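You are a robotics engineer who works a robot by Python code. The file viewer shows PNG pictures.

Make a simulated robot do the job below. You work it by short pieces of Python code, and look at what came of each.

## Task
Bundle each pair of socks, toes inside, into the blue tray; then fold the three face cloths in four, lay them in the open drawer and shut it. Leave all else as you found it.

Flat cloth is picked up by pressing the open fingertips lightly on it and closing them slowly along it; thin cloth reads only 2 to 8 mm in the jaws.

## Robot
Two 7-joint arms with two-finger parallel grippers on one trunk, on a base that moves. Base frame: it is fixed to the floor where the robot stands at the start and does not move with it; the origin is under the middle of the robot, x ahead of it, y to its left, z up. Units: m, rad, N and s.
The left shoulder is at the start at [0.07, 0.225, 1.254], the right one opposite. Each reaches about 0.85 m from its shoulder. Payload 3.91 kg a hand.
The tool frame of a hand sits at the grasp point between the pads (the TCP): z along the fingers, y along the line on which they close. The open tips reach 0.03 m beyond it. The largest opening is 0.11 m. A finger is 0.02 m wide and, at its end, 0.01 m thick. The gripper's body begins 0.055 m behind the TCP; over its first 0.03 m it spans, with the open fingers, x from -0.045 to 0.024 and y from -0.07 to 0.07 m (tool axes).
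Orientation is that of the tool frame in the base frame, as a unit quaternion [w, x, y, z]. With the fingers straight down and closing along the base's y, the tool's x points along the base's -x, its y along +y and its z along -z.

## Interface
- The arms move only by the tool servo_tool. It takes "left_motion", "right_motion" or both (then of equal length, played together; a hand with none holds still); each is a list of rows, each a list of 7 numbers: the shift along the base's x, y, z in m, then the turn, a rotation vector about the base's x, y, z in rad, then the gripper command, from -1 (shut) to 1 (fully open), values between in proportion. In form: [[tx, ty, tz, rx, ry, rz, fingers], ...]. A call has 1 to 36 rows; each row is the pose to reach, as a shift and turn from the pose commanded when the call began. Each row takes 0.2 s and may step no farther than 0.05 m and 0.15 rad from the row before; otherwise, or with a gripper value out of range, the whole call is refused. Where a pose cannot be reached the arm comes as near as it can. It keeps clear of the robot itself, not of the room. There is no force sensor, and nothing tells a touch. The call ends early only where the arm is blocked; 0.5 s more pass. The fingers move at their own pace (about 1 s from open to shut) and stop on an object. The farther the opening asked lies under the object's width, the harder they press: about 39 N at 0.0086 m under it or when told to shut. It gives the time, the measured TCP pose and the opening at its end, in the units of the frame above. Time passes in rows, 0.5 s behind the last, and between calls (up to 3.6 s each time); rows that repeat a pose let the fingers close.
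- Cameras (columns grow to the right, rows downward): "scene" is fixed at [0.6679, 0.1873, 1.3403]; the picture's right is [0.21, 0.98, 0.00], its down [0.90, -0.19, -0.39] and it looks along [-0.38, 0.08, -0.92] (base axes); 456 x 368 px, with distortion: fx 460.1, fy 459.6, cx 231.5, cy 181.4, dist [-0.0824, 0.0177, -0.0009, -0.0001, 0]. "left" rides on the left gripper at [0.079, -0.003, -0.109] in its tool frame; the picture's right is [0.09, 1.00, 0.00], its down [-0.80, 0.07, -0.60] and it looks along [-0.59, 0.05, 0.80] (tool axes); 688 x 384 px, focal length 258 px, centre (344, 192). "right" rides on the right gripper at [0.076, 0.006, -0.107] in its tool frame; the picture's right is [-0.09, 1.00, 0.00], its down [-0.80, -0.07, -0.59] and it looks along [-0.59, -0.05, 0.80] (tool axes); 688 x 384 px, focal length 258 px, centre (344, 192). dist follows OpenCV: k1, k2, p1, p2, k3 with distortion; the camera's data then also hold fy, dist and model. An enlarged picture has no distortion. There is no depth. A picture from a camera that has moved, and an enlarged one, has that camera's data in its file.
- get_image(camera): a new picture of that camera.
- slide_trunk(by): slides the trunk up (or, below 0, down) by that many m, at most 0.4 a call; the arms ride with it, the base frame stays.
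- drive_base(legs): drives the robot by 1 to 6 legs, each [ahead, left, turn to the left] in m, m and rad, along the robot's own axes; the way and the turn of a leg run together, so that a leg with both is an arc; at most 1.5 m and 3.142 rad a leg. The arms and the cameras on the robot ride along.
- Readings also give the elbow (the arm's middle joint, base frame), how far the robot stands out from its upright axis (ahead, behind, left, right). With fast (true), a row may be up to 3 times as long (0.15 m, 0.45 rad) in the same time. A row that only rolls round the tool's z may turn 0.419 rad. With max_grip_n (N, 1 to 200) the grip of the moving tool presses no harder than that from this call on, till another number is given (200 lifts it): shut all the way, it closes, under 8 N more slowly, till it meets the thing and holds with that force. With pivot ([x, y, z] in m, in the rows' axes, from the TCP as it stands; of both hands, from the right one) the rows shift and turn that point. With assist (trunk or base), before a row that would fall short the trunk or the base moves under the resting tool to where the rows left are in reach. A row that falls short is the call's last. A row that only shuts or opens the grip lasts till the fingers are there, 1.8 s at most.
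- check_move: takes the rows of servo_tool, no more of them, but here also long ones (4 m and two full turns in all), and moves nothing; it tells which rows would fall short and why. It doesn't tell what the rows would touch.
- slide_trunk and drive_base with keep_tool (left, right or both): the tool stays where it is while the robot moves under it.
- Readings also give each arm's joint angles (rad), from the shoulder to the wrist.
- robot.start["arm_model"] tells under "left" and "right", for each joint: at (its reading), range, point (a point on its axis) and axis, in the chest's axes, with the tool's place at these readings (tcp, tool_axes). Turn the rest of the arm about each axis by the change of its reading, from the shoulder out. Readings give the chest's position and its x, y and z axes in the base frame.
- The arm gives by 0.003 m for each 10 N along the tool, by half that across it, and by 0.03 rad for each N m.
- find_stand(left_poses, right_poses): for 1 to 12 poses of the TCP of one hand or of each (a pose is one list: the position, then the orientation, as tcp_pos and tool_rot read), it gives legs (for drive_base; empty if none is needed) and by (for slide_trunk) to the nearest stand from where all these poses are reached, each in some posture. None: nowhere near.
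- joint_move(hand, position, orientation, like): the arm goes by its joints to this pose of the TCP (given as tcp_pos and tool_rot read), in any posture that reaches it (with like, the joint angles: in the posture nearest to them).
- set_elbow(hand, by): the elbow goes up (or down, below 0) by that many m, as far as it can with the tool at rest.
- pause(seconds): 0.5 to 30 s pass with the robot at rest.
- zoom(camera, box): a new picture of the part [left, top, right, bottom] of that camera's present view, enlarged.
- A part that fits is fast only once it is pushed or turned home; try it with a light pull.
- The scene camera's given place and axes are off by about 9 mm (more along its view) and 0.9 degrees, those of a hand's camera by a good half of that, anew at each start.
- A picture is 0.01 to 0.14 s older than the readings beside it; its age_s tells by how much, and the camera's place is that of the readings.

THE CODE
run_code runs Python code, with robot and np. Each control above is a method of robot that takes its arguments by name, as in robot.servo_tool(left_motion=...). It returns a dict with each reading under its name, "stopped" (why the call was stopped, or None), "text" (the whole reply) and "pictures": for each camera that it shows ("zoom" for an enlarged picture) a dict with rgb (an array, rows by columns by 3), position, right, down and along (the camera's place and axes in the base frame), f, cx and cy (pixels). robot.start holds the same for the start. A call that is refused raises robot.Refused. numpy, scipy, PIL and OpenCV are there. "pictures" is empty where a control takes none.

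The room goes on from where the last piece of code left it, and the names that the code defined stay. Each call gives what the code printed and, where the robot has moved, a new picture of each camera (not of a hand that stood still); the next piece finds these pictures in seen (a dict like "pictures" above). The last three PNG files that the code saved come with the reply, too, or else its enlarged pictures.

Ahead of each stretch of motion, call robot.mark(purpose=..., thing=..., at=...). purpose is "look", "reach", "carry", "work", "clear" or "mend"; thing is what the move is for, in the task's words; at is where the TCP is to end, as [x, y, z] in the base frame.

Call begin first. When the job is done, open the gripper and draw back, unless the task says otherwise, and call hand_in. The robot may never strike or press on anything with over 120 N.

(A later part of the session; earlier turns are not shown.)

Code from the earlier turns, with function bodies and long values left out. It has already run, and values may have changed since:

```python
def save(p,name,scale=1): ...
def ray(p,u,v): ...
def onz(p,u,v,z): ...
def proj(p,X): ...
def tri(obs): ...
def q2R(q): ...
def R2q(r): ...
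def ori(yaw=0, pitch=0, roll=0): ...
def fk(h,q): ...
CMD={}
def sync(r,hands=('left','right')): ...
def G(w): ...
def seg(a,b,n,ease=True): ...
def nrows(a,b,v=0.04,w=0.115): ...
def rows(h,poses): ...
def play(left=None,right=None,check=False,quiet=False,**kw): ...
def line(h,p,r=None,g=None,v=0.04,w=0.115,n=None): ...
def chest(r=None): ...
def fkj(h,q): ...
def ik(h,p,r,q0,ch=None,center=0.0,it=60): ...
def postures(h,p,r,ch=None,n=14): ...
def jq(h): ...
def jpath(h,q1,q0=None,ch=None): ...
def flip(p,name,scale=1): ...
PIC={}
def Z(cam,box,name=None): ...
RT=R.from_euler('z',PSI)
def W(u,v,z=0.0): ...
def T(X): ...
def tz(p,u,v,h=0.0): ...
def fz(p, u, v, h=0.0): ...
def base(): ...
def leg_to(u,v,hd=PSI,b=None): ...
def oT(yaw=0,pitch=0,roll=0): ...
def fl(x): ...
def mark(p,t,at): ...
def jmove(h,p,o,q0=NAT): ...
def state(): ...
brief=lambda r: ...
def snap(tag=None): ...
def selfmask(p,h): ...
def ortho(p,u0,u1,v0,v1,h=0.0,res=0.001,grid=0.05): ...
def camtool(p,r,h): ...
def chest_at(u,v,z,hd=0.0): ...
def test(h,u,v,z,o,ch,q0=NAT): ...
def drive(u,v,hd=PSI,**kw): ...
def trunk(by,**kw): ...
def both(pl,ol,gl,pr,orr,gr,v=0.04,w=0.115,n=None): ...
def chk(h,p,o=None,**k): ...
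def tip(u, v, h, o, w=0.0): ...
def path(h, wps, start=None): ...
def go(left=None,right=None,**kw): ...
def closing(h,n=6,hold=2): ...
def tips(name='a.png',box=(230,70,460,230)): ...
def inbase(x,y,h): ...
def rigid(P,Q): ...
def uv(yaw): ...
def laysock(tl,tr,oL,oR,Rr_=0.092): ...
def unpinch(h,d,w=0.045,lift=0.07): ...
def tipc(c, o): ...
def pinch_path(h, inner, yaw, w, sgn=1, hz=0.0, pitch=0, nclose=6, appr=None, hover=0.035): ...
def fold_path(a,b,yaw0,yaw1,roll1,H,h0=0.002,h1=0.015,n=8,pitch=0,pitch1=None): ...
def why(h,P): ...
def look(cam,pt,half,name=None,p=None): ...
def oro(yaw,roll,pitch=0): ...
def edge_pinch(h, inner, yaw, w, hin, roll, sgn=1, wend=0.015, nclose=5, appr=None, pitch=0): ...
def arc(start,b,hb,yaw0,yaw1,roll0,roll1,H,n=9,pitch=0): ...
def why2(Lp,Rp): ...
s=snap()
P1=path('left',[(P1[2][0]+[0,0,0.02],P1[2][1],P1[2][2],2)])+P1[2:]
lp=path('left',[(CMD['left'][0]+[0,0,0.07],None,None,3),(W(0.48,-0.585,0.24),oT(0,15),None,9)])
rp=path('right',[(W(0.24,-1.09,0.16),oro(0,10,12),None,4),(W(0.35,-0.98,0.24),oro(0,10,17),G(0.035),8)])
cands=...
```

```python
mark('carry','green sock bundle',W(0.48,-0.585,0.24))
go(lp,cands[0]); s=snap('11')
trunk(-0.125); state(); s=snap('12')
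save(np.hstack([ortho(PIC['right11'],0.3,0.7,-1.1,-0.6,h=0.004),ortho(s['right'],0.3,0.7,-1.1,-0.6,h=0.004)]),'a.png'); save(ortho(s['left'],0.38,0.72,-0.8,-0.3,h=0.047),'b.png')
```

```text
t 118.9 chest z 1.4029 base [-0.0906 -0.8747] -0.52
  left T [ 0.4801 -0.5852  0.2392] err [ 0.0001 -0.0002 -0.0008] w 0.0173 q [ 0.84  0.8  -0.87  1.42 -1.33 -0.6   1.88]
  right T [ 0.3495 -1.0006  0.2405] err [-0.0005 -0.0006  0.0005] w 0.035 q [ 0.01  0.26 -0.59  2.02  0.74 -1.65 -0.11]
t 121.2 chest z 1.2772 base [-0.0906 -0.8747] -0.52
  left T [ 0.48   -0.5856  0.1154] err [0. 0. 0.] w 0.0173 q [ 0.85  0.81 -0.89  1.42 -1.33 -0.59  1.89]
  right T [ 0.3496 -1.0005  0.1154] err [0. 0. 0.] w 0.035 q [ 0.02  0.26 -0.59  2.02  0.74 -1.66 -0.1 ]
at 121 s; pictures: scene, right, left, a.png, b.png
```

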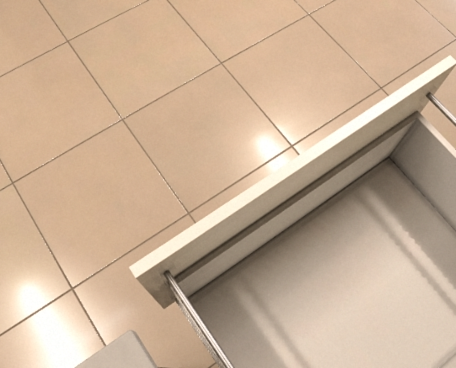

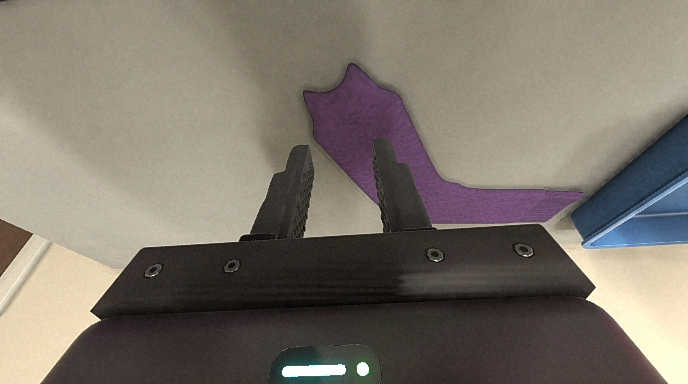

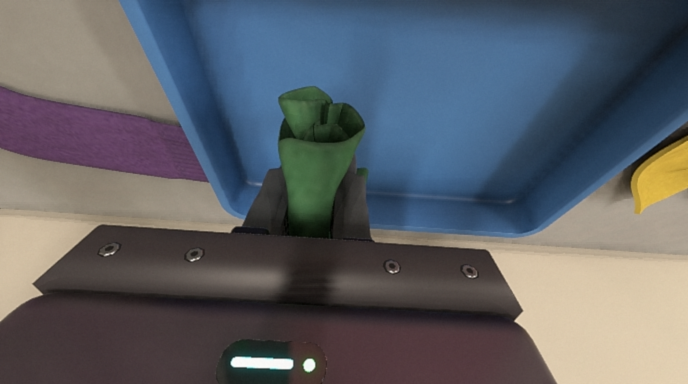

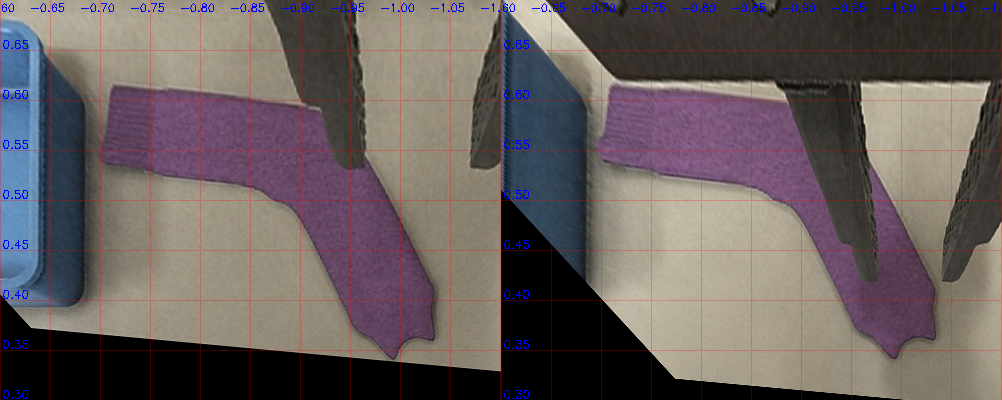

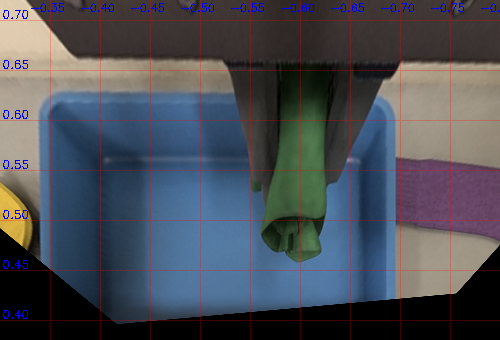

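```python
o=oro(0,-48,8)
P=path('left',[(tipc((0.505,-0.60,0.035),oro(0,-18,10)),oro(0,-18,10),None,4),(tipc((0.505,-0.602,0.022),o),o,None,6)])
mark('carry','green sock bundle',P[-1][0]); go(left=P); Z('left',(180,20,510,230),'a.png')
p=CMD['left'][0]; zt=CMD['left'][1].apply([0,0,1])
mark('clear','green sock bundle',W(0.49,-0.60,0.14))
P=path('left',[(None,None,G(0.034),2),(p-zt*0.07,None,None,4),(W(0.49,-0.60,0.14),oT(-6,12),G(0.035),8)])
go(left=P); s=snap('13'); Z('left',(180,20,510,230),'b.png'); save(ortho(s['left'],0.38,0.72,-0.8,-0.45,h=0.02,res=0.0005),'c.png')
```

```text
t 123.9 chest z 1.2775 base [-0.0906 -0.8747] -0.52
  left T [ 0.5027 -0.5783  0.0418] err [ 0.0019  0.0016 -0.0001] w 0.0158 q [ 1.09  0.52 -1.57  0.33 -1.05  0.93  1.5 ]
  right T [ 0.3492 -1.0005  0.1154] err [-0.0004 -0.0001  0.    ] w 0.035 q [ 0.01  0.26 -0.59  2.02  0.74 -1.66 -0.11]
t 127.9 chest z 1.2771 base [-0.0906 -0.8747] -0.52
  left T [ 0.4899 -0.5998  0.1395] err [-0.0001  0.0002 -0.0005] w 0.0338 q [ 1.2   0.82 -1.33  1.4  -1.29 -0.32  1.95]
  right T [ 0.3497 -1.0007  0.1153] err [ 0.0001 -0.0003 -0.0001] w 0.035 q [ 0.02  0.26 -0.59  2.02  0.74 -1.66 -0.11]
at 128 s; pictures: scene, left, a.png, b.png, c.png
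```

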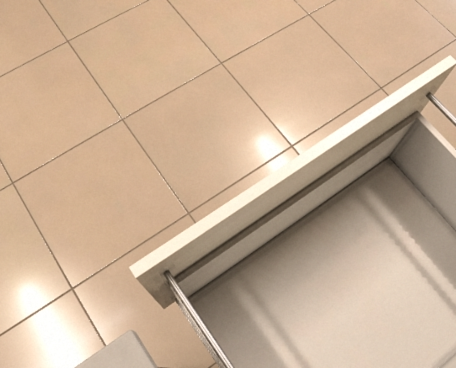

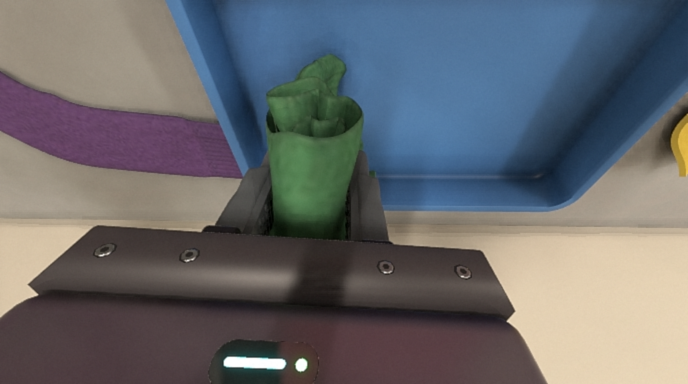

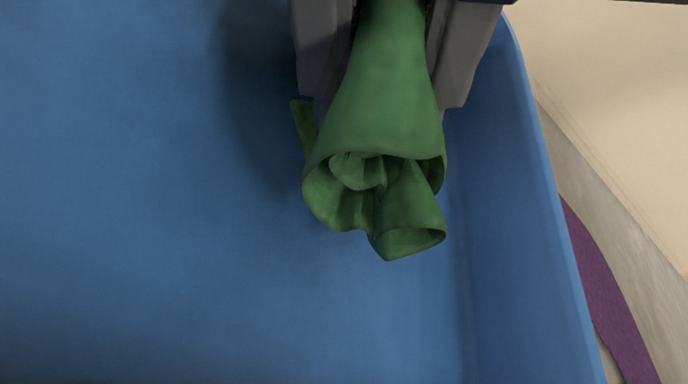

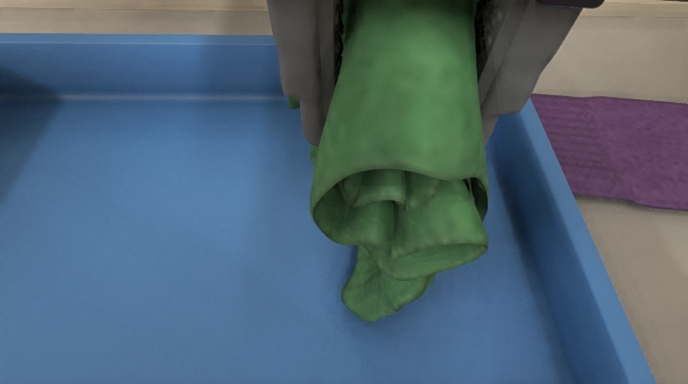

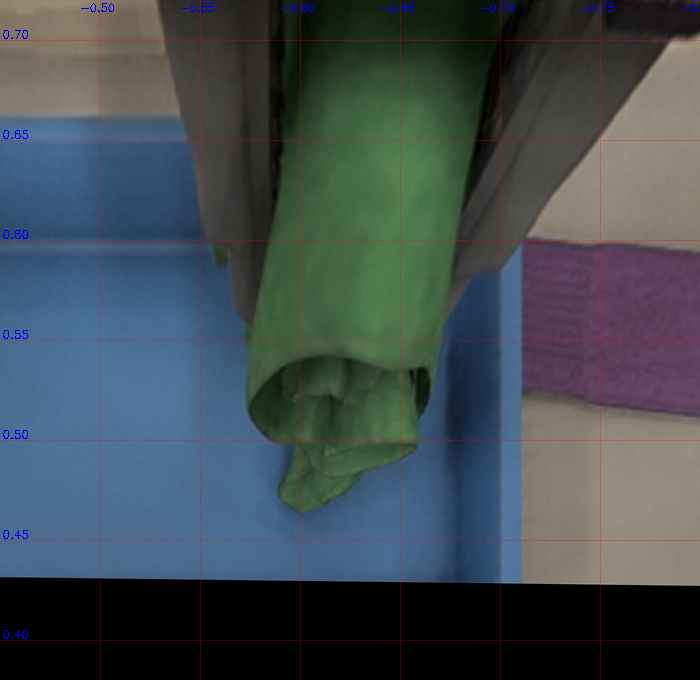

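```python
Z('left',(250,40,400,140),'a.png'); Z('right',(480,100,688,300),'b.png')
pl=s['left']
for hh in (0.003,0.02,0.04,0.06): print(hh,tz(pl,333,57,hh),tz(pl,300,75,hh))
```

```text
0.003 [ 0.473  -0.5993  0.003 ] [ 0.4878 -0.6293  0.003 ]
0.02 [ 0.4664 -0.5981  0.02  ] [ 0.4802 -0.6259  0.02  ]
0.04 [ 0.4587 -0.5968  0.04  ] [ 0.4712 -0.6219  0.04  ]
0.06 [ 0.451  -0.5954  0.06  ] [ 0.4621 -0.6179  0.06  ]
at 128 s; pictures: a.png, b.png
```

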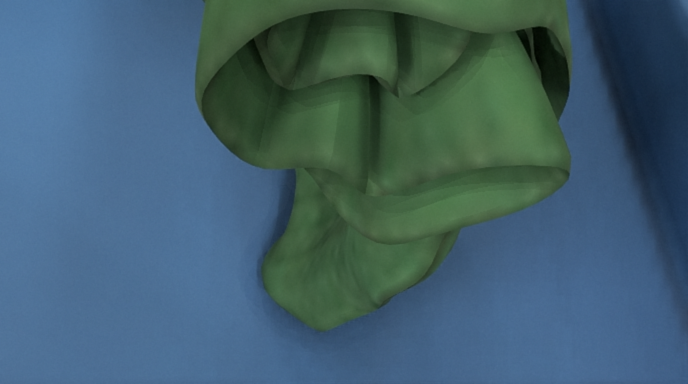

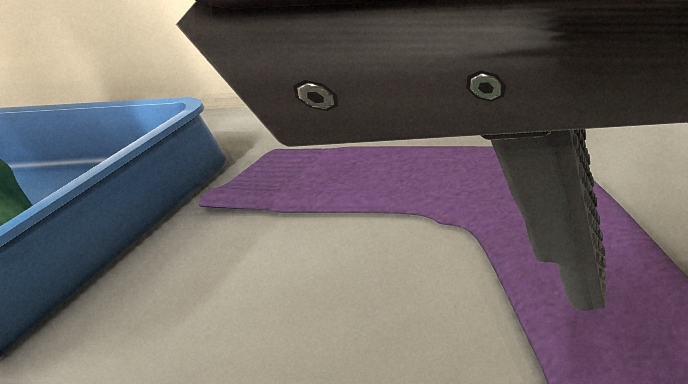

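```python
o=oro(0,-48,8); o0=oT(0,10)
P=path('left',[(None,None,G(0.02),1),(tipc((0.505,-0.535,0.14),o0),o0,None,4),(tipc((0.505,-0.54,0.10),o0),o0,None,2),(tipc((0.505,-0.595,0.045),oro(0,-14,10)),oro(0,-14,10),None,4),(tipc((0.505,-0.607,0.024),o),o,None,6)])
mark('mend','green sock bundle',P[-1][0]); go(left=P); Z('left',(180,20,510,230),'a.png')
def slide_out(h,w0,w1,away,sgn=1,n=4):
    # open with the lower finger at rest, then draw it out sideways from under the cloth
    p,o,_=CMD[h]; y=o.apply([0,1,0])*sgn; P=[]
    for i in range(n+1): P.append([p-y*(w1-w0)/2*min(1,i/n),o,G(w0+(w1-w0)*min(1,(i+1)/n))])
    return P+path(h,[(P[-1][0]+RT.apply(away),None,None,4)],start=P[-1])
P=slide_out('left',0.02,0.09,[0,0.065,0.015])
P+=path('left',[(W(0.48,-0.56,0.16),oT(-3,10),None,7)],start=P[-1])
mark('clear','green sock bundle',P[-1][0])
go(left=P); s=snap('13'); Z('left',(150,20,480,230),'b.png'); save(ortho(s['left'],0.38,0.72,-0.8,-0.45,h=0.02,res=0.0005),'c.png')
```

```text
t 132.9 chest z 1.2785 base [-0.0906 -0.8747] -0.52
  left T [ 0.5019 -0.5835  0.0443] err [0.0011 0.0014 0.0004] w 0.0203 q [ 1.08  0.57 -1.53  0.45 -1.01  0.88  1.55]
  right T [ 0.3495 -1.001   0.1152] err [-0.0001 -0.0005 -0.0002] w 0.035 q [ 0.01  0.26 -0.59  2.01  0.74 -1.65 -0.11]
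t 137.2 chest z 1.2775 base [-0.0906 -0.8747] -0.52
  left T [ 0.4801 -0.5601  0.1597] err [ 0.0001 -0.0001 -0.0003] w 0.0901 q [ 1.27  0.9  -1.36  1.41 -1.34 -0.26  1.97]
  right T [ 0.3497 -1.001   0.1152] err [ 0.0001 -0.0005 -0.0002] w 0.035 q [ 0.01  0.26 -0.59  2.02  0.74 -1.66 -0.11]
at 137 s; pictures: scene, left, a.png, b.png, c.png
```

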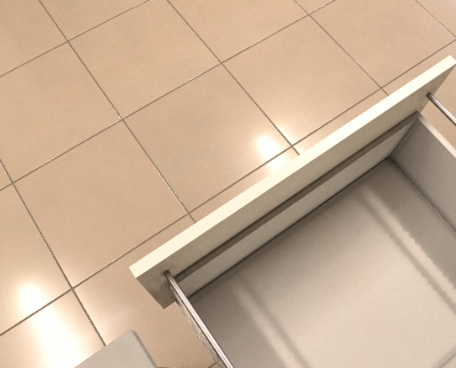

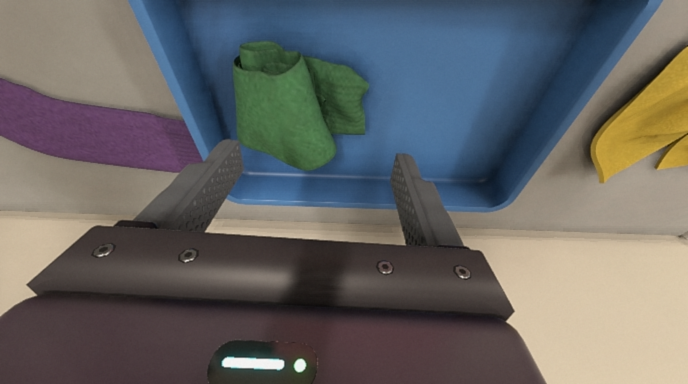

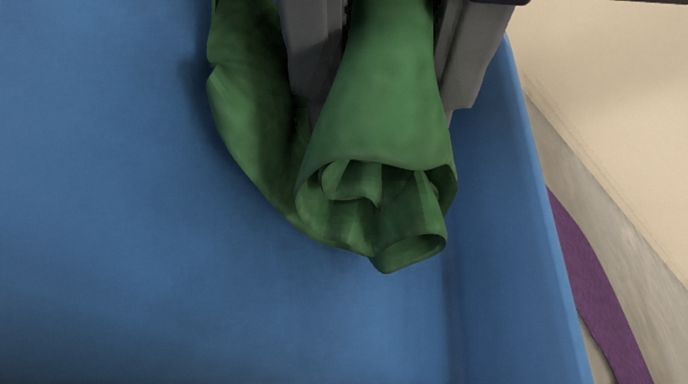

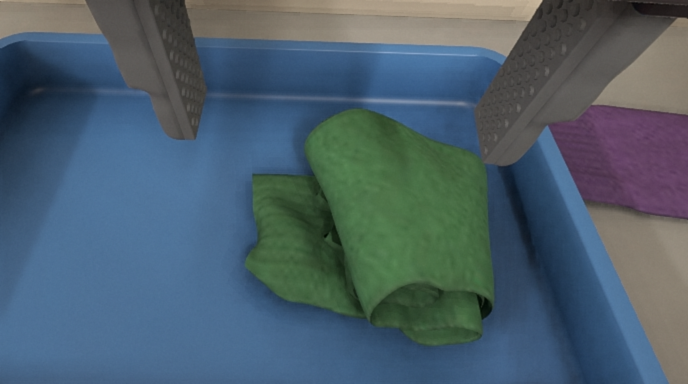

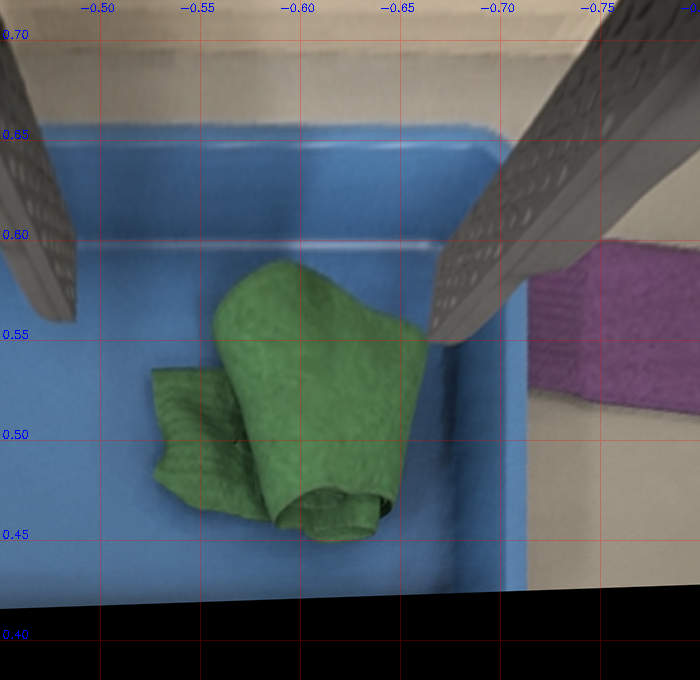

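```python
Z('left',(260,50,375,115),'a.png');Z('left',(270,90,385,155),'b.png');Z('left',(215,30,330,95),'c.png');
```

```text
at 137 s; pictures: a.png, b.png, c.png
```

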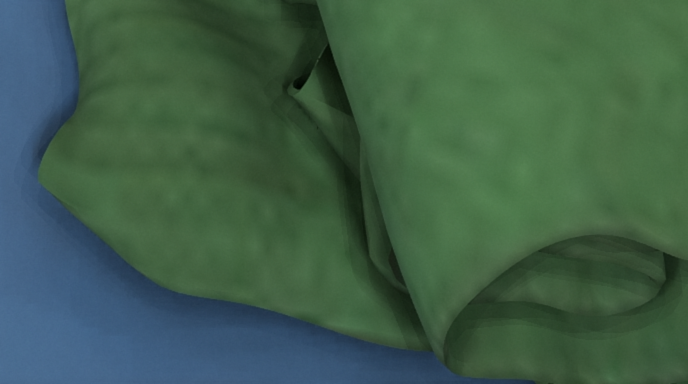

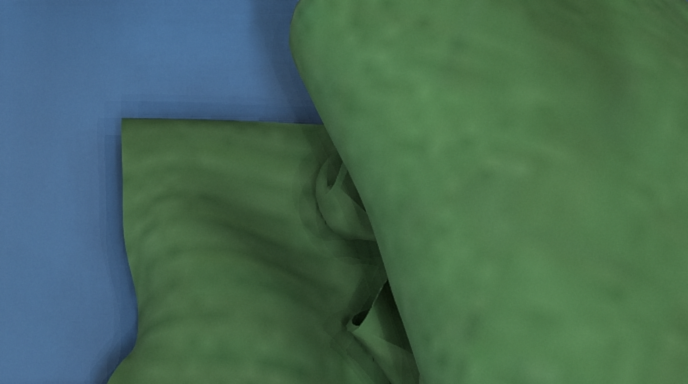

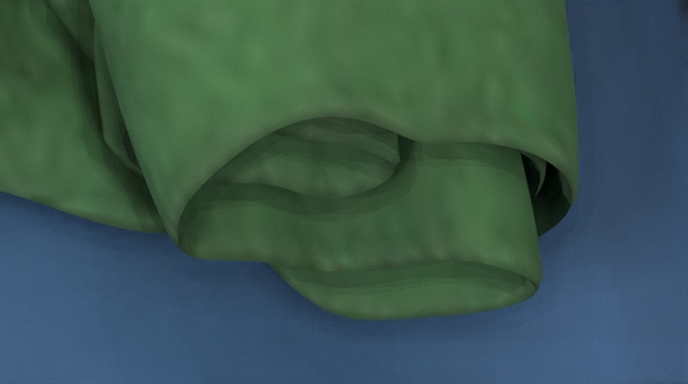

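```python
P1=edge_pinch('left',(0.507,-0.618),-5,0.04,0.012,8,wend=0.007,pitch=6)
P1=path('left',[(P1[-1][0]+[0,0,0.05]+RT.apply([0,-0.015,0]),P1[-1][1],G(0.04),4)])+P1[-12:]
print([T(p[0]).round(3).tolist() for p in P1[:7]])
mark('work','green sock bundle',P1[-1][0]); go(left=P1); Z('left',(200,50,490,230),'a.png')
PA=arc(CMD['left'],(0.503,-0.535),0.022,-5,3,8,-32,0.034,pitch=6)
go(left=PA); Z('left',(180,20,510,230),'b.png');
```

```text
[[0.485, -0.576, 0.146], [0.492, -0.6, 0.126], [0.498, -0.624, 0.105], [0.503, -0.64, 0.091], [0.502, -0.642, 0.06], [0.502, -0.642, 0.047], [0.502, -0.642, 0.043]]
t 140.7 chest z 1.2784 base [-0.0906 -0.8747] -0.52
  left T [ 0.5046 -0.629   0.0458] err [ 0.0014 -0.0037  0.0047] w 0.0078 q [ 1.18  0.5  -1.52  0.99 -1.2  -0.37  1.91]
  right T [ 0.3492 -1.0021  0.1154] err [-0.0004 -0.0017  0.    ] w 0.035 q [ 0.01  0.26 -0.59  2.01  0.74 -1.65 -0.11]
t 143.0 chest z 1.2771 base [-0.0906 -0.8748] -0.52
  left T [ 0.5006 -0.5203  0.0515] err [ 0.0015 -0.0009  0.0042] w 0.0068 q [ 1.12  0.65 -1.41  0.49 -1.17  0.52  1.46]
  right T [ 0.3486 -1.0018  0.1153] err [-0.0009 -0.0013 -0.0001] w 0.035 q [ 0.02  0.26 -0.59  2.01  0.74 -1.66 -0.11]
at 143 s; pictures: scene, left, a.png, b.png
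```

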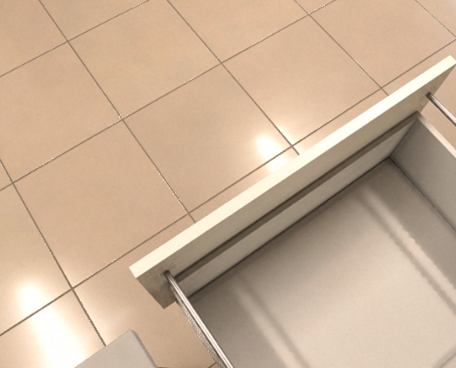

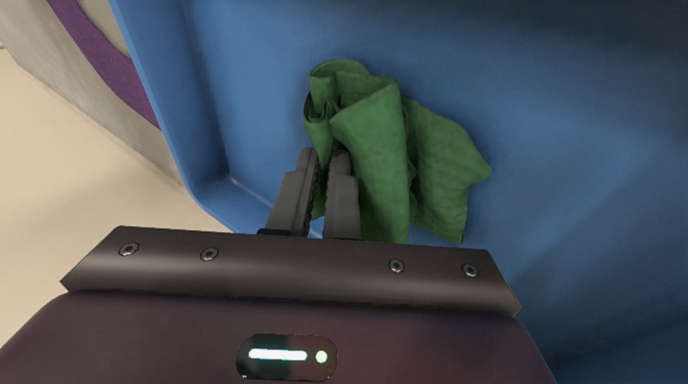

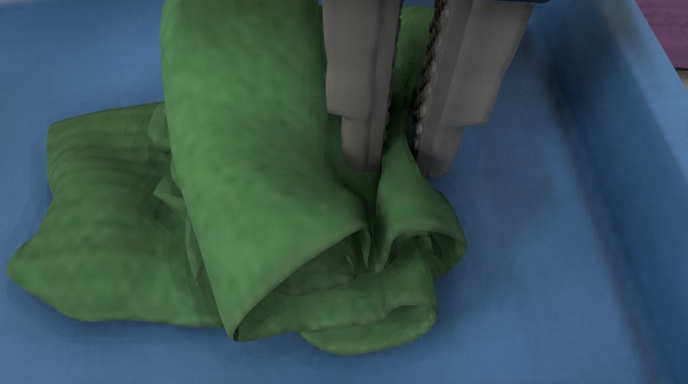

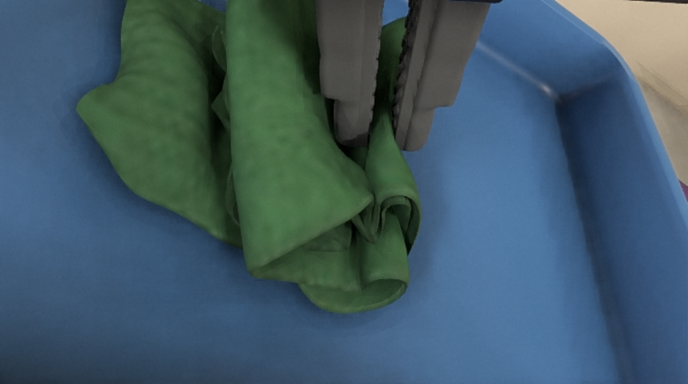

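```python
o=oro(0,0,6)
P=path('left',[(tipc((0.50,-0.50,0.024),oro(0,-12,6)),oro(0,-12,6),None,3),(tipc((0.50,-0.43,0.02),o),o,None,5)])
mark('mend','green sock bundle',P[-1][0]); go(left=P); Z('left',(200,30,530,240),'a.png')
P=path('left',[(None,None,G(0.025),2),(CMD['left'][0]+[0,0,0.05],None,None,3),(W(0.48,-0.48,0.16),oT(0,10),G(0.035),4)])
mark('clear','green sock bundle',P[-1][0])
go(left=P); s=snap('14'); Z('left',(260,20,560,210),'b.png'); save(ortho(s['left'],0.38,0.72,-0.65,-0.3,h=0.02,res=0.0005),'c.png')
```

```text
t 144.9 chest z 1.277 base [-0.0906 -0.8747] -0.52
  left T [ 0.498  -0.4301  0.051 ] err [ 0.0011 -0.0001  0.0012] w 0.0068 q [ 1.18  0.76 -1.47  0.72 -1.14 -0.04  1.51]
  right T [ 0.3495 -1.0011  0.1152] err [-0.0001 -0.0006 -0.0002] w 0.035 q [ 0.02  0.26 -0.59  2.02  0.74 -1.66 -0.11]
t 149.3 chest z 1.2776 base [-0.0906 -0.8747] -0.52
  left T [ 0.4805 -0.4811  0.1588] err [ 0.0005 -0.0011 -0.0012] w 0.0346 q [ 1.28  1.   -1.38  1.31 -1.3  -0.19  1.83]
  right T [ 0.3497 -1.0007  0.1152] err [ 0.0001 -0.0003 -0.0002] w 0.035 q [ 0.01  0.26 -0.59  2.02  0.74 -1.65 -0.11]
at 149 s; pictures: scene, left, a.png, b.png, c.png
```

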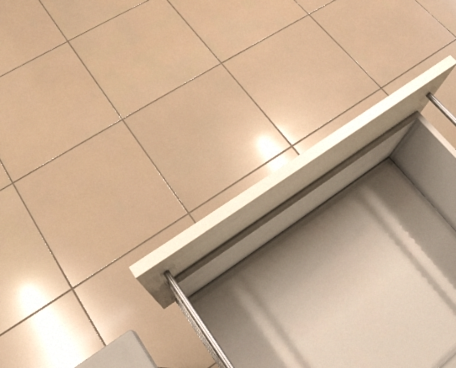

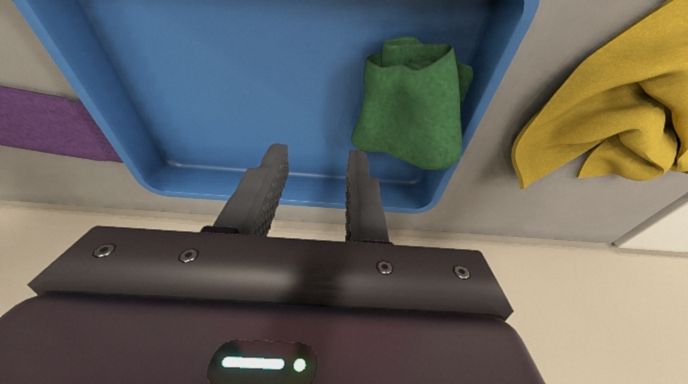

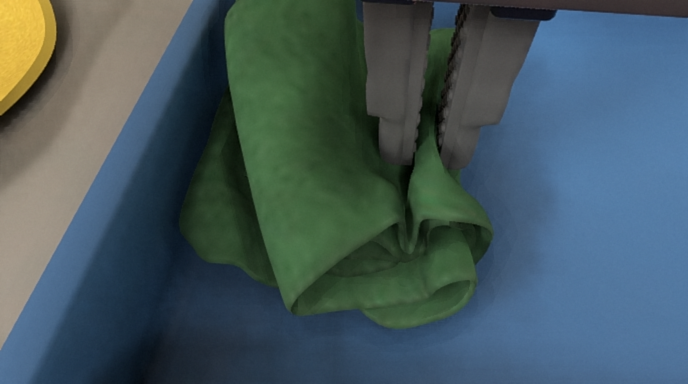

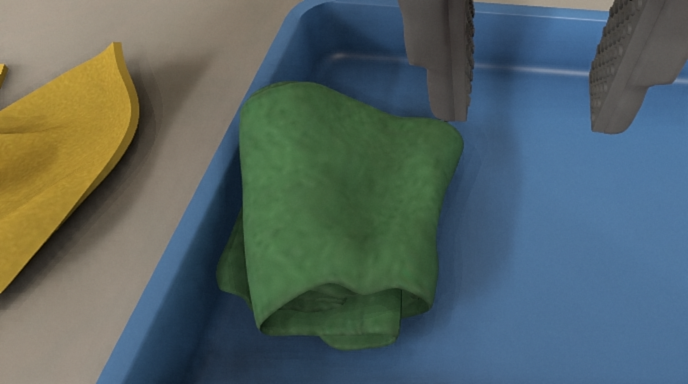

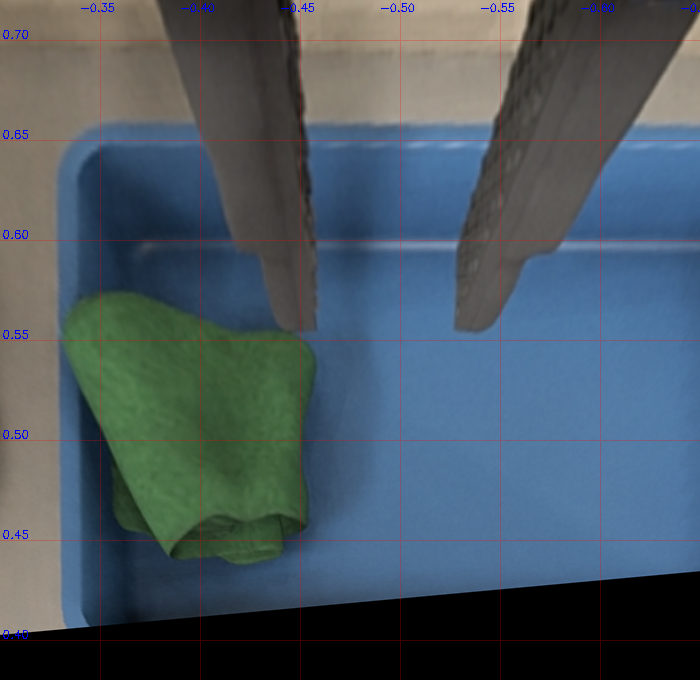

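```python
save(np.hstack([ortho(PIC['right5'],0.0,0.35,-1.5,-1.05,h=0.003),ortho(PIC['right3'],0.0,0.35,-1.5,-1.05,h=0.003),ortho(PIC['right8'],0.0,0.35,-1.5,-1.05,h=0.003)]),'a.png')
cuff1=np.array([0.575,-0.706]); toe1=np.array([0.363,-1.008])
inL=cuff1-uv(-7.5)*0.046; inR=toe1+uv(-63)*0.046
PL=pinch_path('left',inL,-7.5,0.033,sgn=-1,pitch=15,nclose=5,appr=9,hover=0.06)
PR=pinch_path('right',inR,-63,0.033,sgn=1,nclose=5,appr=9,hover=0.04)
why2(PL,PR); print([T(p[0]).round(3).tolist() for p in PL[:13]])
```

```text
21 every row is in reach
[[0.486, -0.498, 0.155], [0.495, -0.524, 0.148], [0.505, -0.555, 0.14], [0.516, -0.59, 0.131], [0.528, -0.625, 0.121], [0.539, -0.659, 0.112], [0.549, -0.69, 0.103], [0.557, -0.716, 0.097], [0.563, -0.734, 0.092], [0.563, -0.734, 0.066], [0.563, -0.734, 0.04], [0.563, -0.734, 0.036], [0.563, -0.734, 0.032]]
at 149 s; pictures: scene, a.png
```

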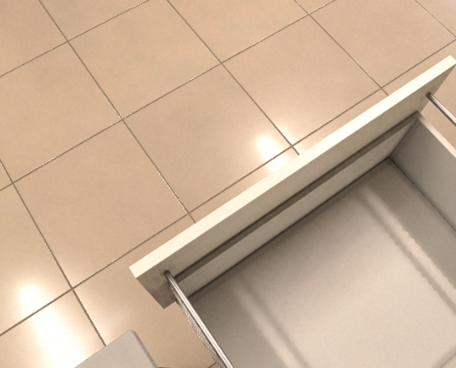

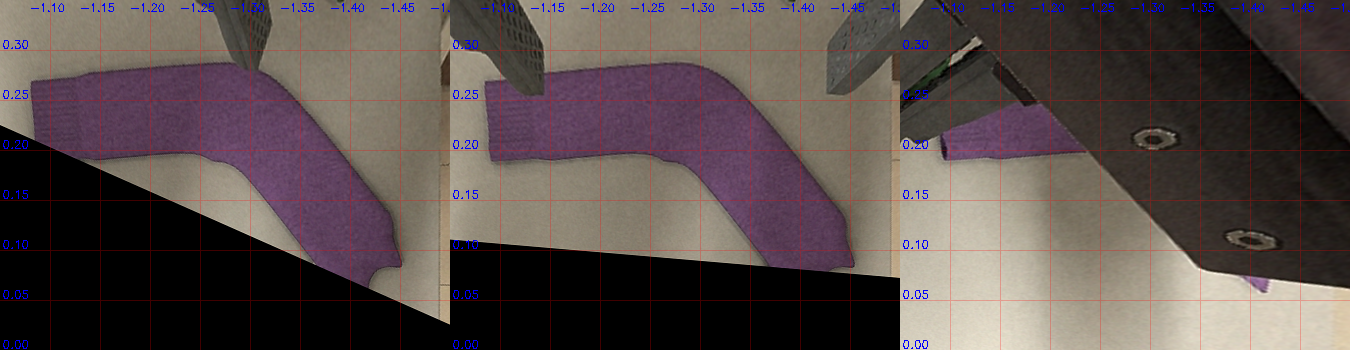

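```python
mark('reach','purple sock',PL[-1][0]); go(PL,PR); tips('a.png',(200,50,490,230))
fP,thP=rigid([(0.613,-0.711),(0.537,-0.701),(0.341,-0.993),(0.360,-1.034)],[(0.269,-1.085),(0.189,-1.091),(0.058,-1.417),(0.084,-1.453)])
print(fP([inL,inR]))
```

```text
Traceback (most recent call last):
  File "code57", line 1, in <module>
    mark('reach','purple sock',PL[-1][0]); go(PL,PR); tips('a.png',(200,50,490,230))
                                           ~~^^^^^^^
  File "code26", line 19, in go
    return play(left,right,**kw)
  File "code4", line 52, in play
    r=robot.servo_tool(**a,**kw); ST['last']=r
Refused: row 4 steps farther than a row can; nothing moved
at 149 s; pictures: scene
```

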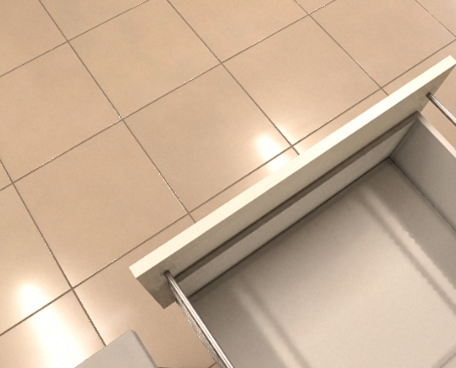

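```python
PL=pinch_path('left',inL,-7.5,0.033,sgn=-1,pitch=15,nclose=5,appr=10,hover=0.06)
PR=pinch_path('right',inR,-63,0.033,sgn=1,nclose=5,appr=10,hover=0.04)
mark('reach','purple sock',PL[-1][0]); go(PL,PR); tips('a.png',(200,50,490,230))
fP,thP=rigid([(0.613,-0.711),(0.537,-0.701),(0.341,-0.993),(0.360,-1.034)],[(0.269,-1.085),(0.189,-1.091),(0.058,-1.417),(0.084,-1.453)])
print(fP([inL,inR]))
```

```text
t 155.1 chest z 1.2782 base [-0.0906 -0.8747] -0.52
  left T [ 0.5627 -0.7476  0.0336] err [ 0.0009 -0.0009  0.002 ] w 0.0032 q [ 1.17  0.23 -1.52  0.72 -0.97 -0.3   1.83]
  right T [ 0.4004 -0.9892  0.0322] err [-0.0001 -0.0003  0.0022] w 0.003 q [ 0.23 -0.01 -0.44  1.44  0.77 -1.68  0.77]
angle 11.649421455925552 res 0.0018809491914530962
[[ 0.2322 -1.1341]
 [ 0.1182 -1.3981]]
at 156 s; pictures: scene, right, left, a.png
```

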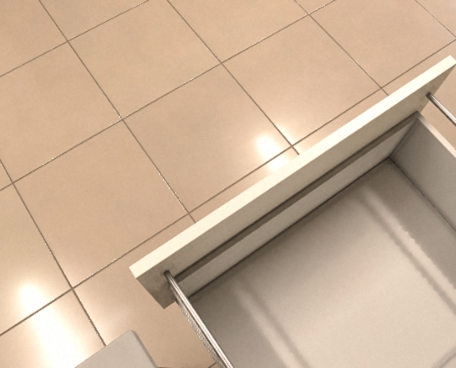

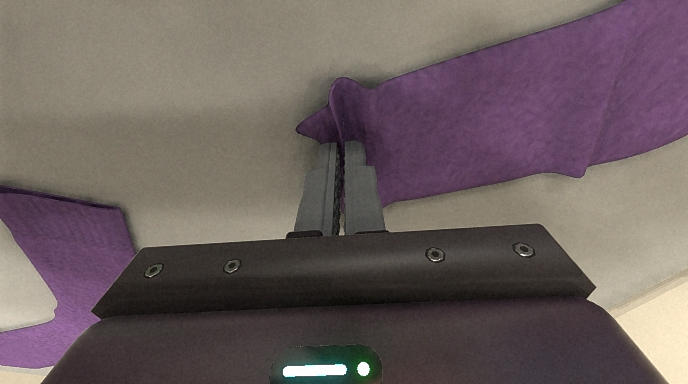

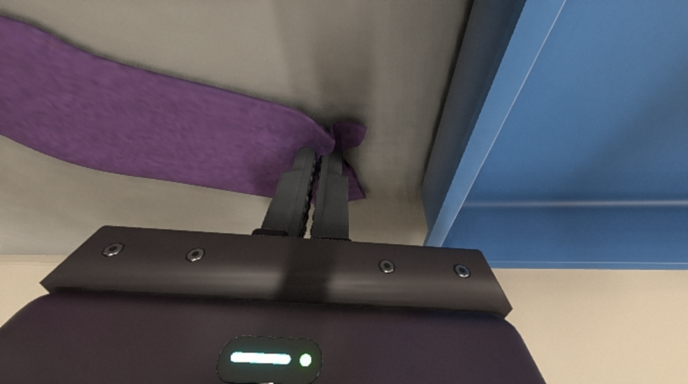

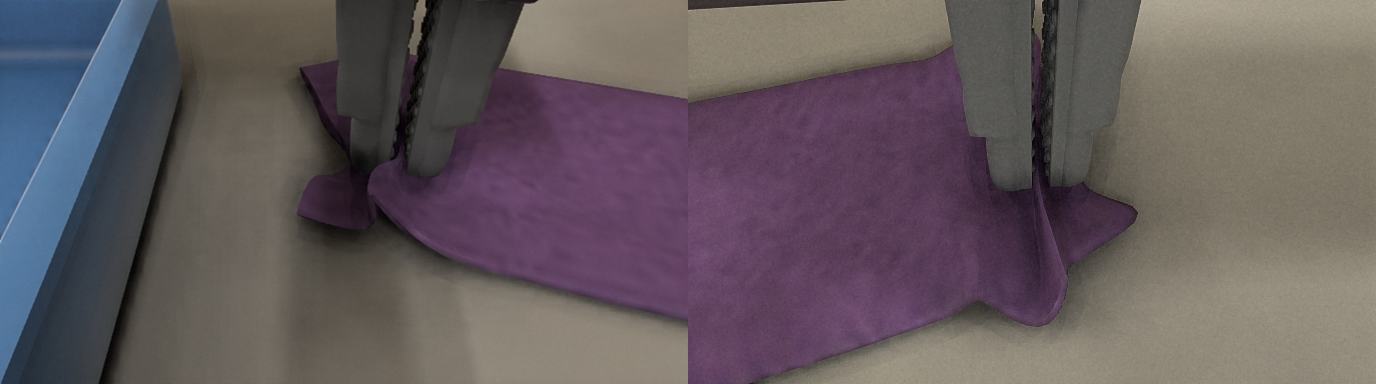

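```python
oL,oR=oT(-7.5+thP,15),oT(-63+thP,0)
tl=fP(inL)+0.004*uv(-7.5+thP)-0.004*uv(4); tr=fP(inR)-0.004*uv(-63+thP)-0.006*uv(-51)
mark('carry','purple sock',tip(*tl,0.15,oL))
trunk(0.09)
B=np.array([-0.20,-1.16]); b0=T(np.r_[base()[:2],0])[:2]; sh=b0-B; nn=np.array([0.085,-0.037])
lp,rp=both(tip(*(tl+sh+nn),0.15,oL),oL,None,tip(*(tr+sh+nn),0.15,oR),oR,None,v=0.03)
go(lp,rp); drive(*B); state(); s=snap('15')
save(np.hstack([ortho(s['left'],0.0,0.35,-1.5,-1.05,h=0.003),ortho(s['right'],0.0,0.35,-1.5,-1.05,h=0.003)]),'a.png')
```

```text
t 160.7 chest z 1.3669 base [-0.0906 -0.8747] -0.52
  left T [ 0.4176 -0.8854  0.1825] err [-0.0012  0.0009  0.0009] w 0.0032 q [ 1.11  0.17 -1.42  1.32 -1.39 -0.7   2.67]
  right T [ 0.3037 -1.1559  0.181 ] err [-0.001   0.0002  0.001 ] w 0.003 q [-0.16  0.05  0.1   2.01  0.23 -1.87  0.58]
t 163.5 chest z 1.3669 base [-0.1946 -1.1516] -0.41
  left T [ 0.3098 -1.168   0.1829] err [0. 0. 0.] w 0.0032 q [ 1.11  0.17 -1.42  1.32 -1.39 -0.7   2.69]
  right T [ 0.1966 -1.4387  0.1811] err [0. 0. 0.] w 0.003 q [-0.16  0.05  0.1   2.01  0.23 -1.87  0.58]
at 164 s; pictures: scene, right, left, a.png
```

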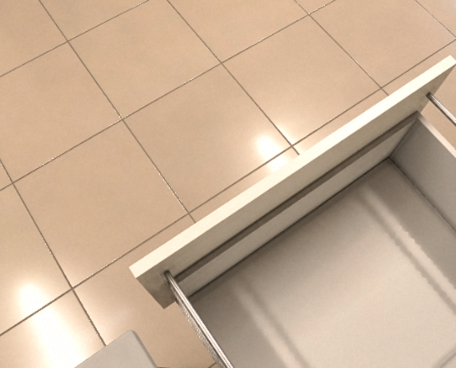

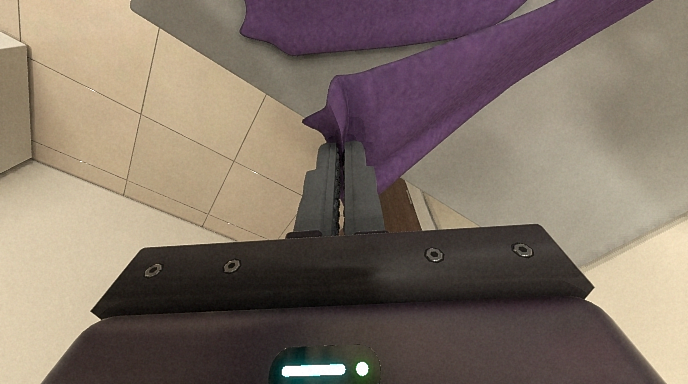

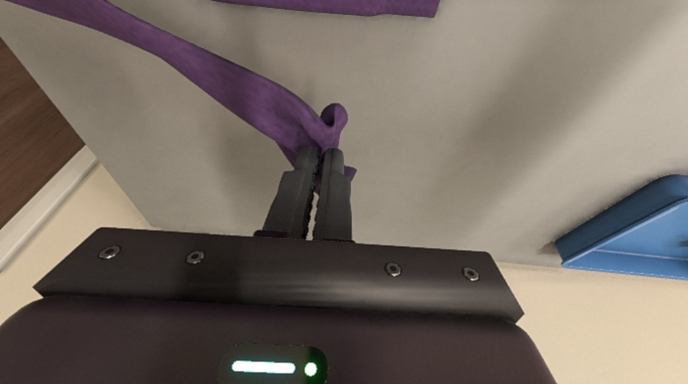

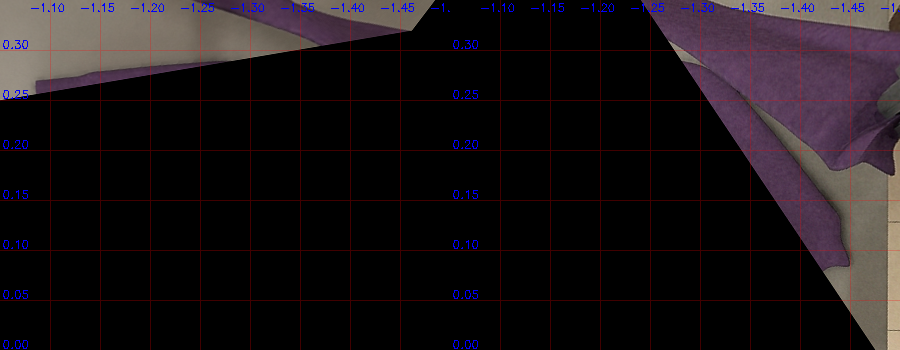

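```python
mark('carry','purple sock',tip(*tl,0.004,oL))
lp,rp=laysock(tl,tr,oL,oR,0.112); go(lp[2:] if False else lp,rp)
mark('clear','purple socks',CMD['left'][0]+[0,0,0.07])
go(unpinch('left',uv(-7.5+thP),w=0.036),unpinch('right',-uv(-63+thP),w=0.036)); s=snap('16')
save(np.hstack([ortho(s['left'],0.0,0.35,-1.5,-1.0,h=0.008),ortho(s['right'],0.0,0.35,-1.5,-1.0,h=0.008)]),'a.png',1.3); tips('b.png',(170,30,520,230))
```

```text
t 167.2 chest z 1.3669 base [-0.1947 -1.1517] -0.41
  left T [ 0.224  -1.1332  0.0366] err [-0.0005  0.0015  0.001 ] w 0.0032 q [ 0.88  0.3  -1.66  1.38 -0.92 -0.81  2.5 ]
  right T [ 0.1108 -1.4036  0.0344] err [0.0004 0.0008 0.0004] w 0.003 q [-0.44 -0.09  0.08  1.84  0.23 -1.39  0.56]
t 170.3 chest z 1.3669 base [-0.1947 -1.1517] -0.41
  left T [ 0.2237 -1.1174  0.1054] err [ 0.0004  0.0009 -0.0002] w 0.0363 q [ 0.93  0.39 -1.54  1.6  -1.19 -0.83  2.68]
  right T [ 0.0981 -1.4136  0.1035] err [ 0.0006  0.0011 -0.0005] w 0.0361 q [-0.52 -0.04  0.06  2.09  0.25 -1.56  0.57]
at 170 s; pictures: scene, right, left, a.png, b.png
```

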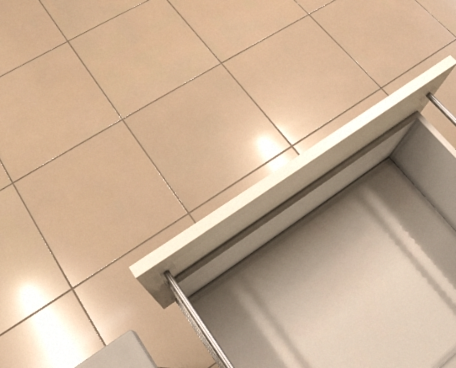

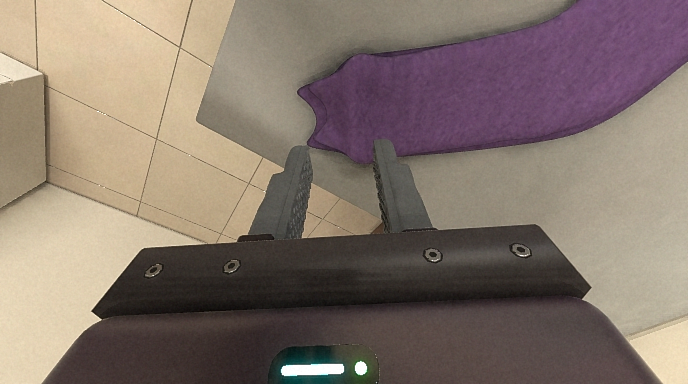

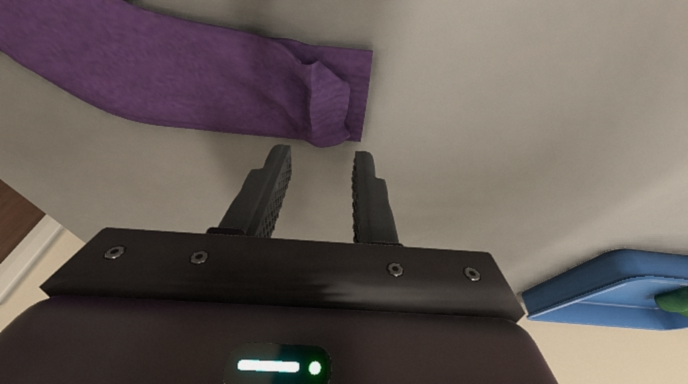

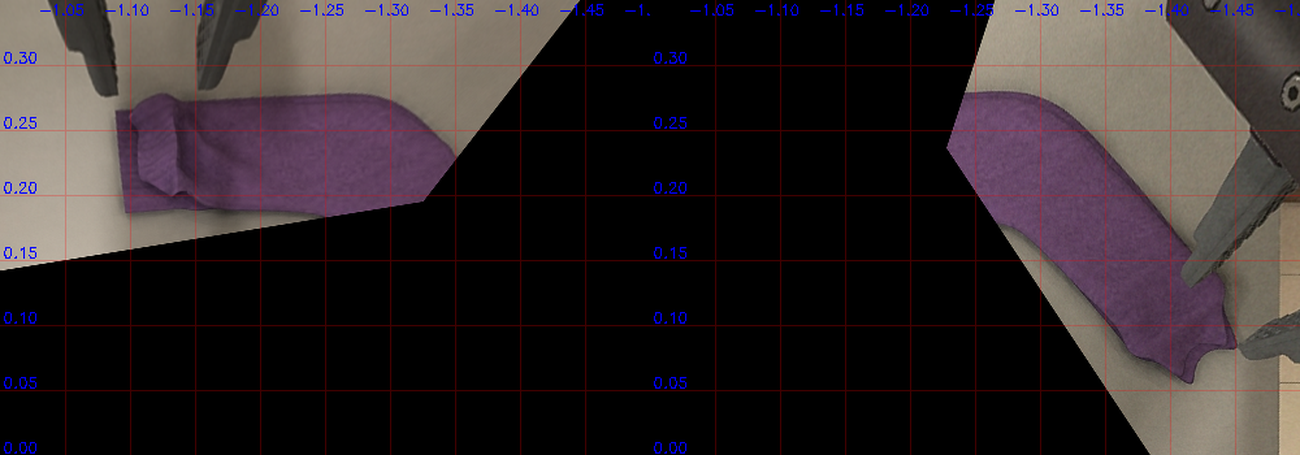

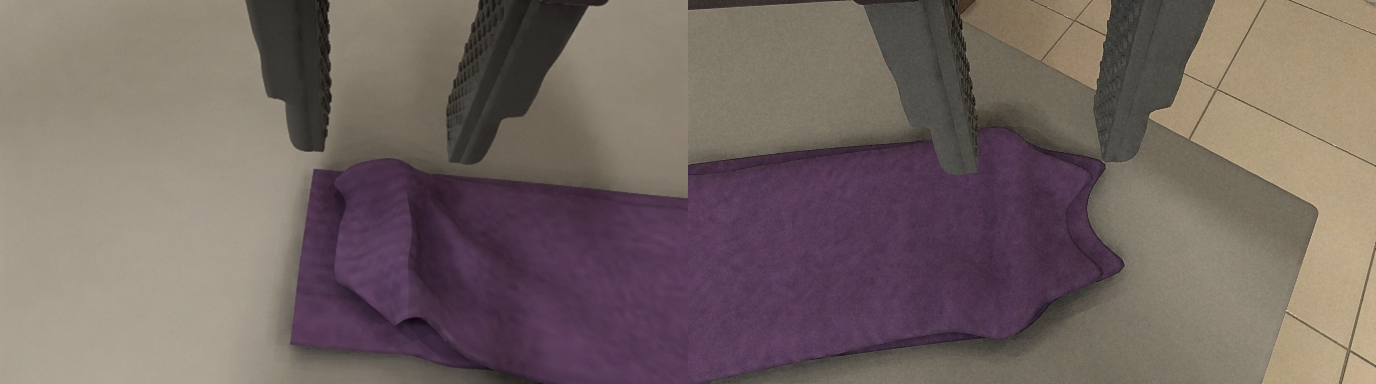

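```python
d=uv(-48); toe=np.array([0.079,-1.426]); inner=toe+d*0.063
P1=pinch_path('right',inner,-48,0.052,appr=2,hover=0.04,nclose=5)
PL=line('left',W(0.16,-1.0,0.15),oro(0,-12,0),G(0.03),n=8)
PA=arc(P1[-1],toe+d*0.176,0.012,-48,-45,0,-35,0.052,n=9)
why2(PL,P1+PA)
mark('reach','purple socks toes',P1[-1][0]); go(PL,P1); Z('right',(200,50,490,230),'a.png');
```

```text
23 every row is in reach
t 173.6 chest z 1.3666 base [-0.1947 -1.1517] -0.41
  left T [ 0.1601 -0.9988  0.15  ] err [0.0001 0.0012 0.    ] w 0.0293 q [ 0.9   0.95 -1.42  1.98 -1.14 -0.38  2.43]
  right T [ 0.124  -1.3849  0.0337] err [0.0012 0.0016 0.0037] w 0.0067 q [-0.41 -0.05  0.    1.81  0.24 -1.4   0.57]
at 174 s; pictures: scene, right, left, a.png
```

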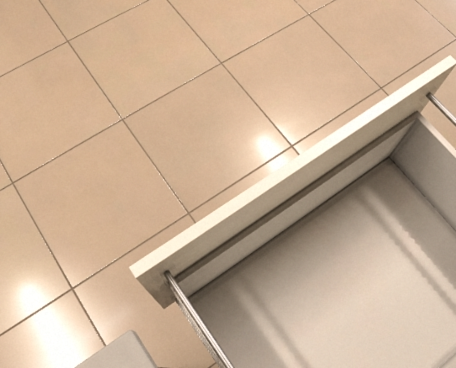

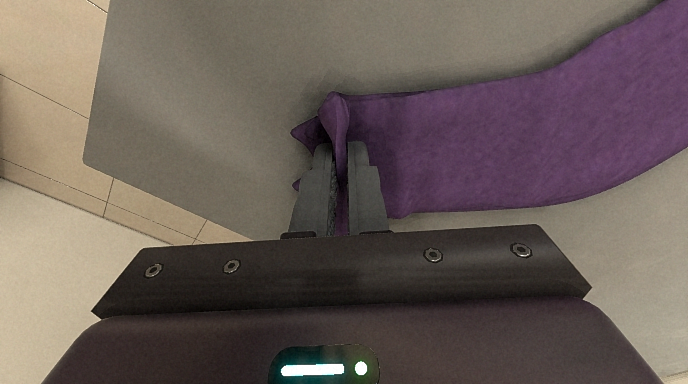

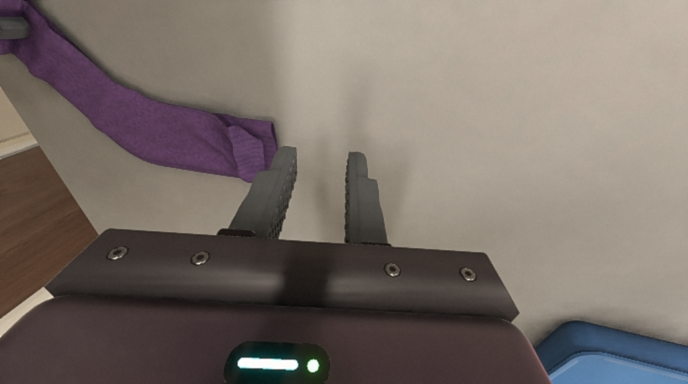

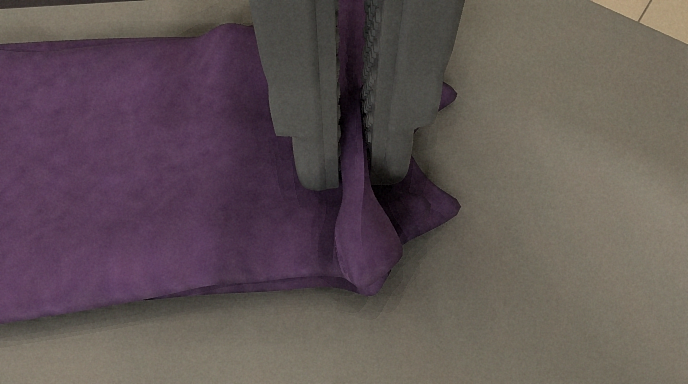

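```python
mark('work','purple socks',PA[-1][0]); go(right=PA); look('left',(0.2,-1.31,0.02),0.12,'a.png')
mark('clear','purple socks',W(0.165,-1.345,0.11))
p=CMD['right'][0]; zt=CMD['right'][1].apply([0,0,1])
P=path('right',[(None,None,G(0.025),2),(p-zt*0.03+[0,0,0.02],None,None,2),(W(0.165,-1.345,0.11),oro(-46,5),G(0.042),7)])
go(right=P); s=snap(); Z('right',(200,10,550,220),'b.png'); save(ortho(s['right'],0.08,0.33,-1.45,-1.1,h=0.012,res=0.0005),'c.png')
```

```text
t 175.8 chest z 1.3666 base [-0.1947 -1.1517] -0.41
  left T [ 0.1614 -0.998   0.1497] err [ 0.0014  0.002  -0.0003] w 0.0293 q [ 0.9   0.96 -1.42  1.98 -1.14 -0.38  2.43]
  right T [ 0.2233 -1.293   0.0373] err [0.0014 0.0031 0.0007] w 0.0065 q [ 0.36  0.01 -0.65  0.99  0.28 -1.88  1.04]
t 179.5 chest z 1.3665 base [-0.1947 -1.1517] -0.41
  left T [ 0.161  -0.9988  0.15  ] err [0.001  0.0012 0.    ] w 0.0293 q [ 0.9   0.95 -1.42  1.98 -1.14 -0.38  2.43]
  right T [ 0.1659 -1.3434  0.1099] err [ 0.0009  0.0016 -0.0001] w 0.042 q [-0.33 -0.01 -0.13  1.97  0.34 -1.57  0.57]
at 180 s; pictures: scene, right, a.png, b.png, c.png
```

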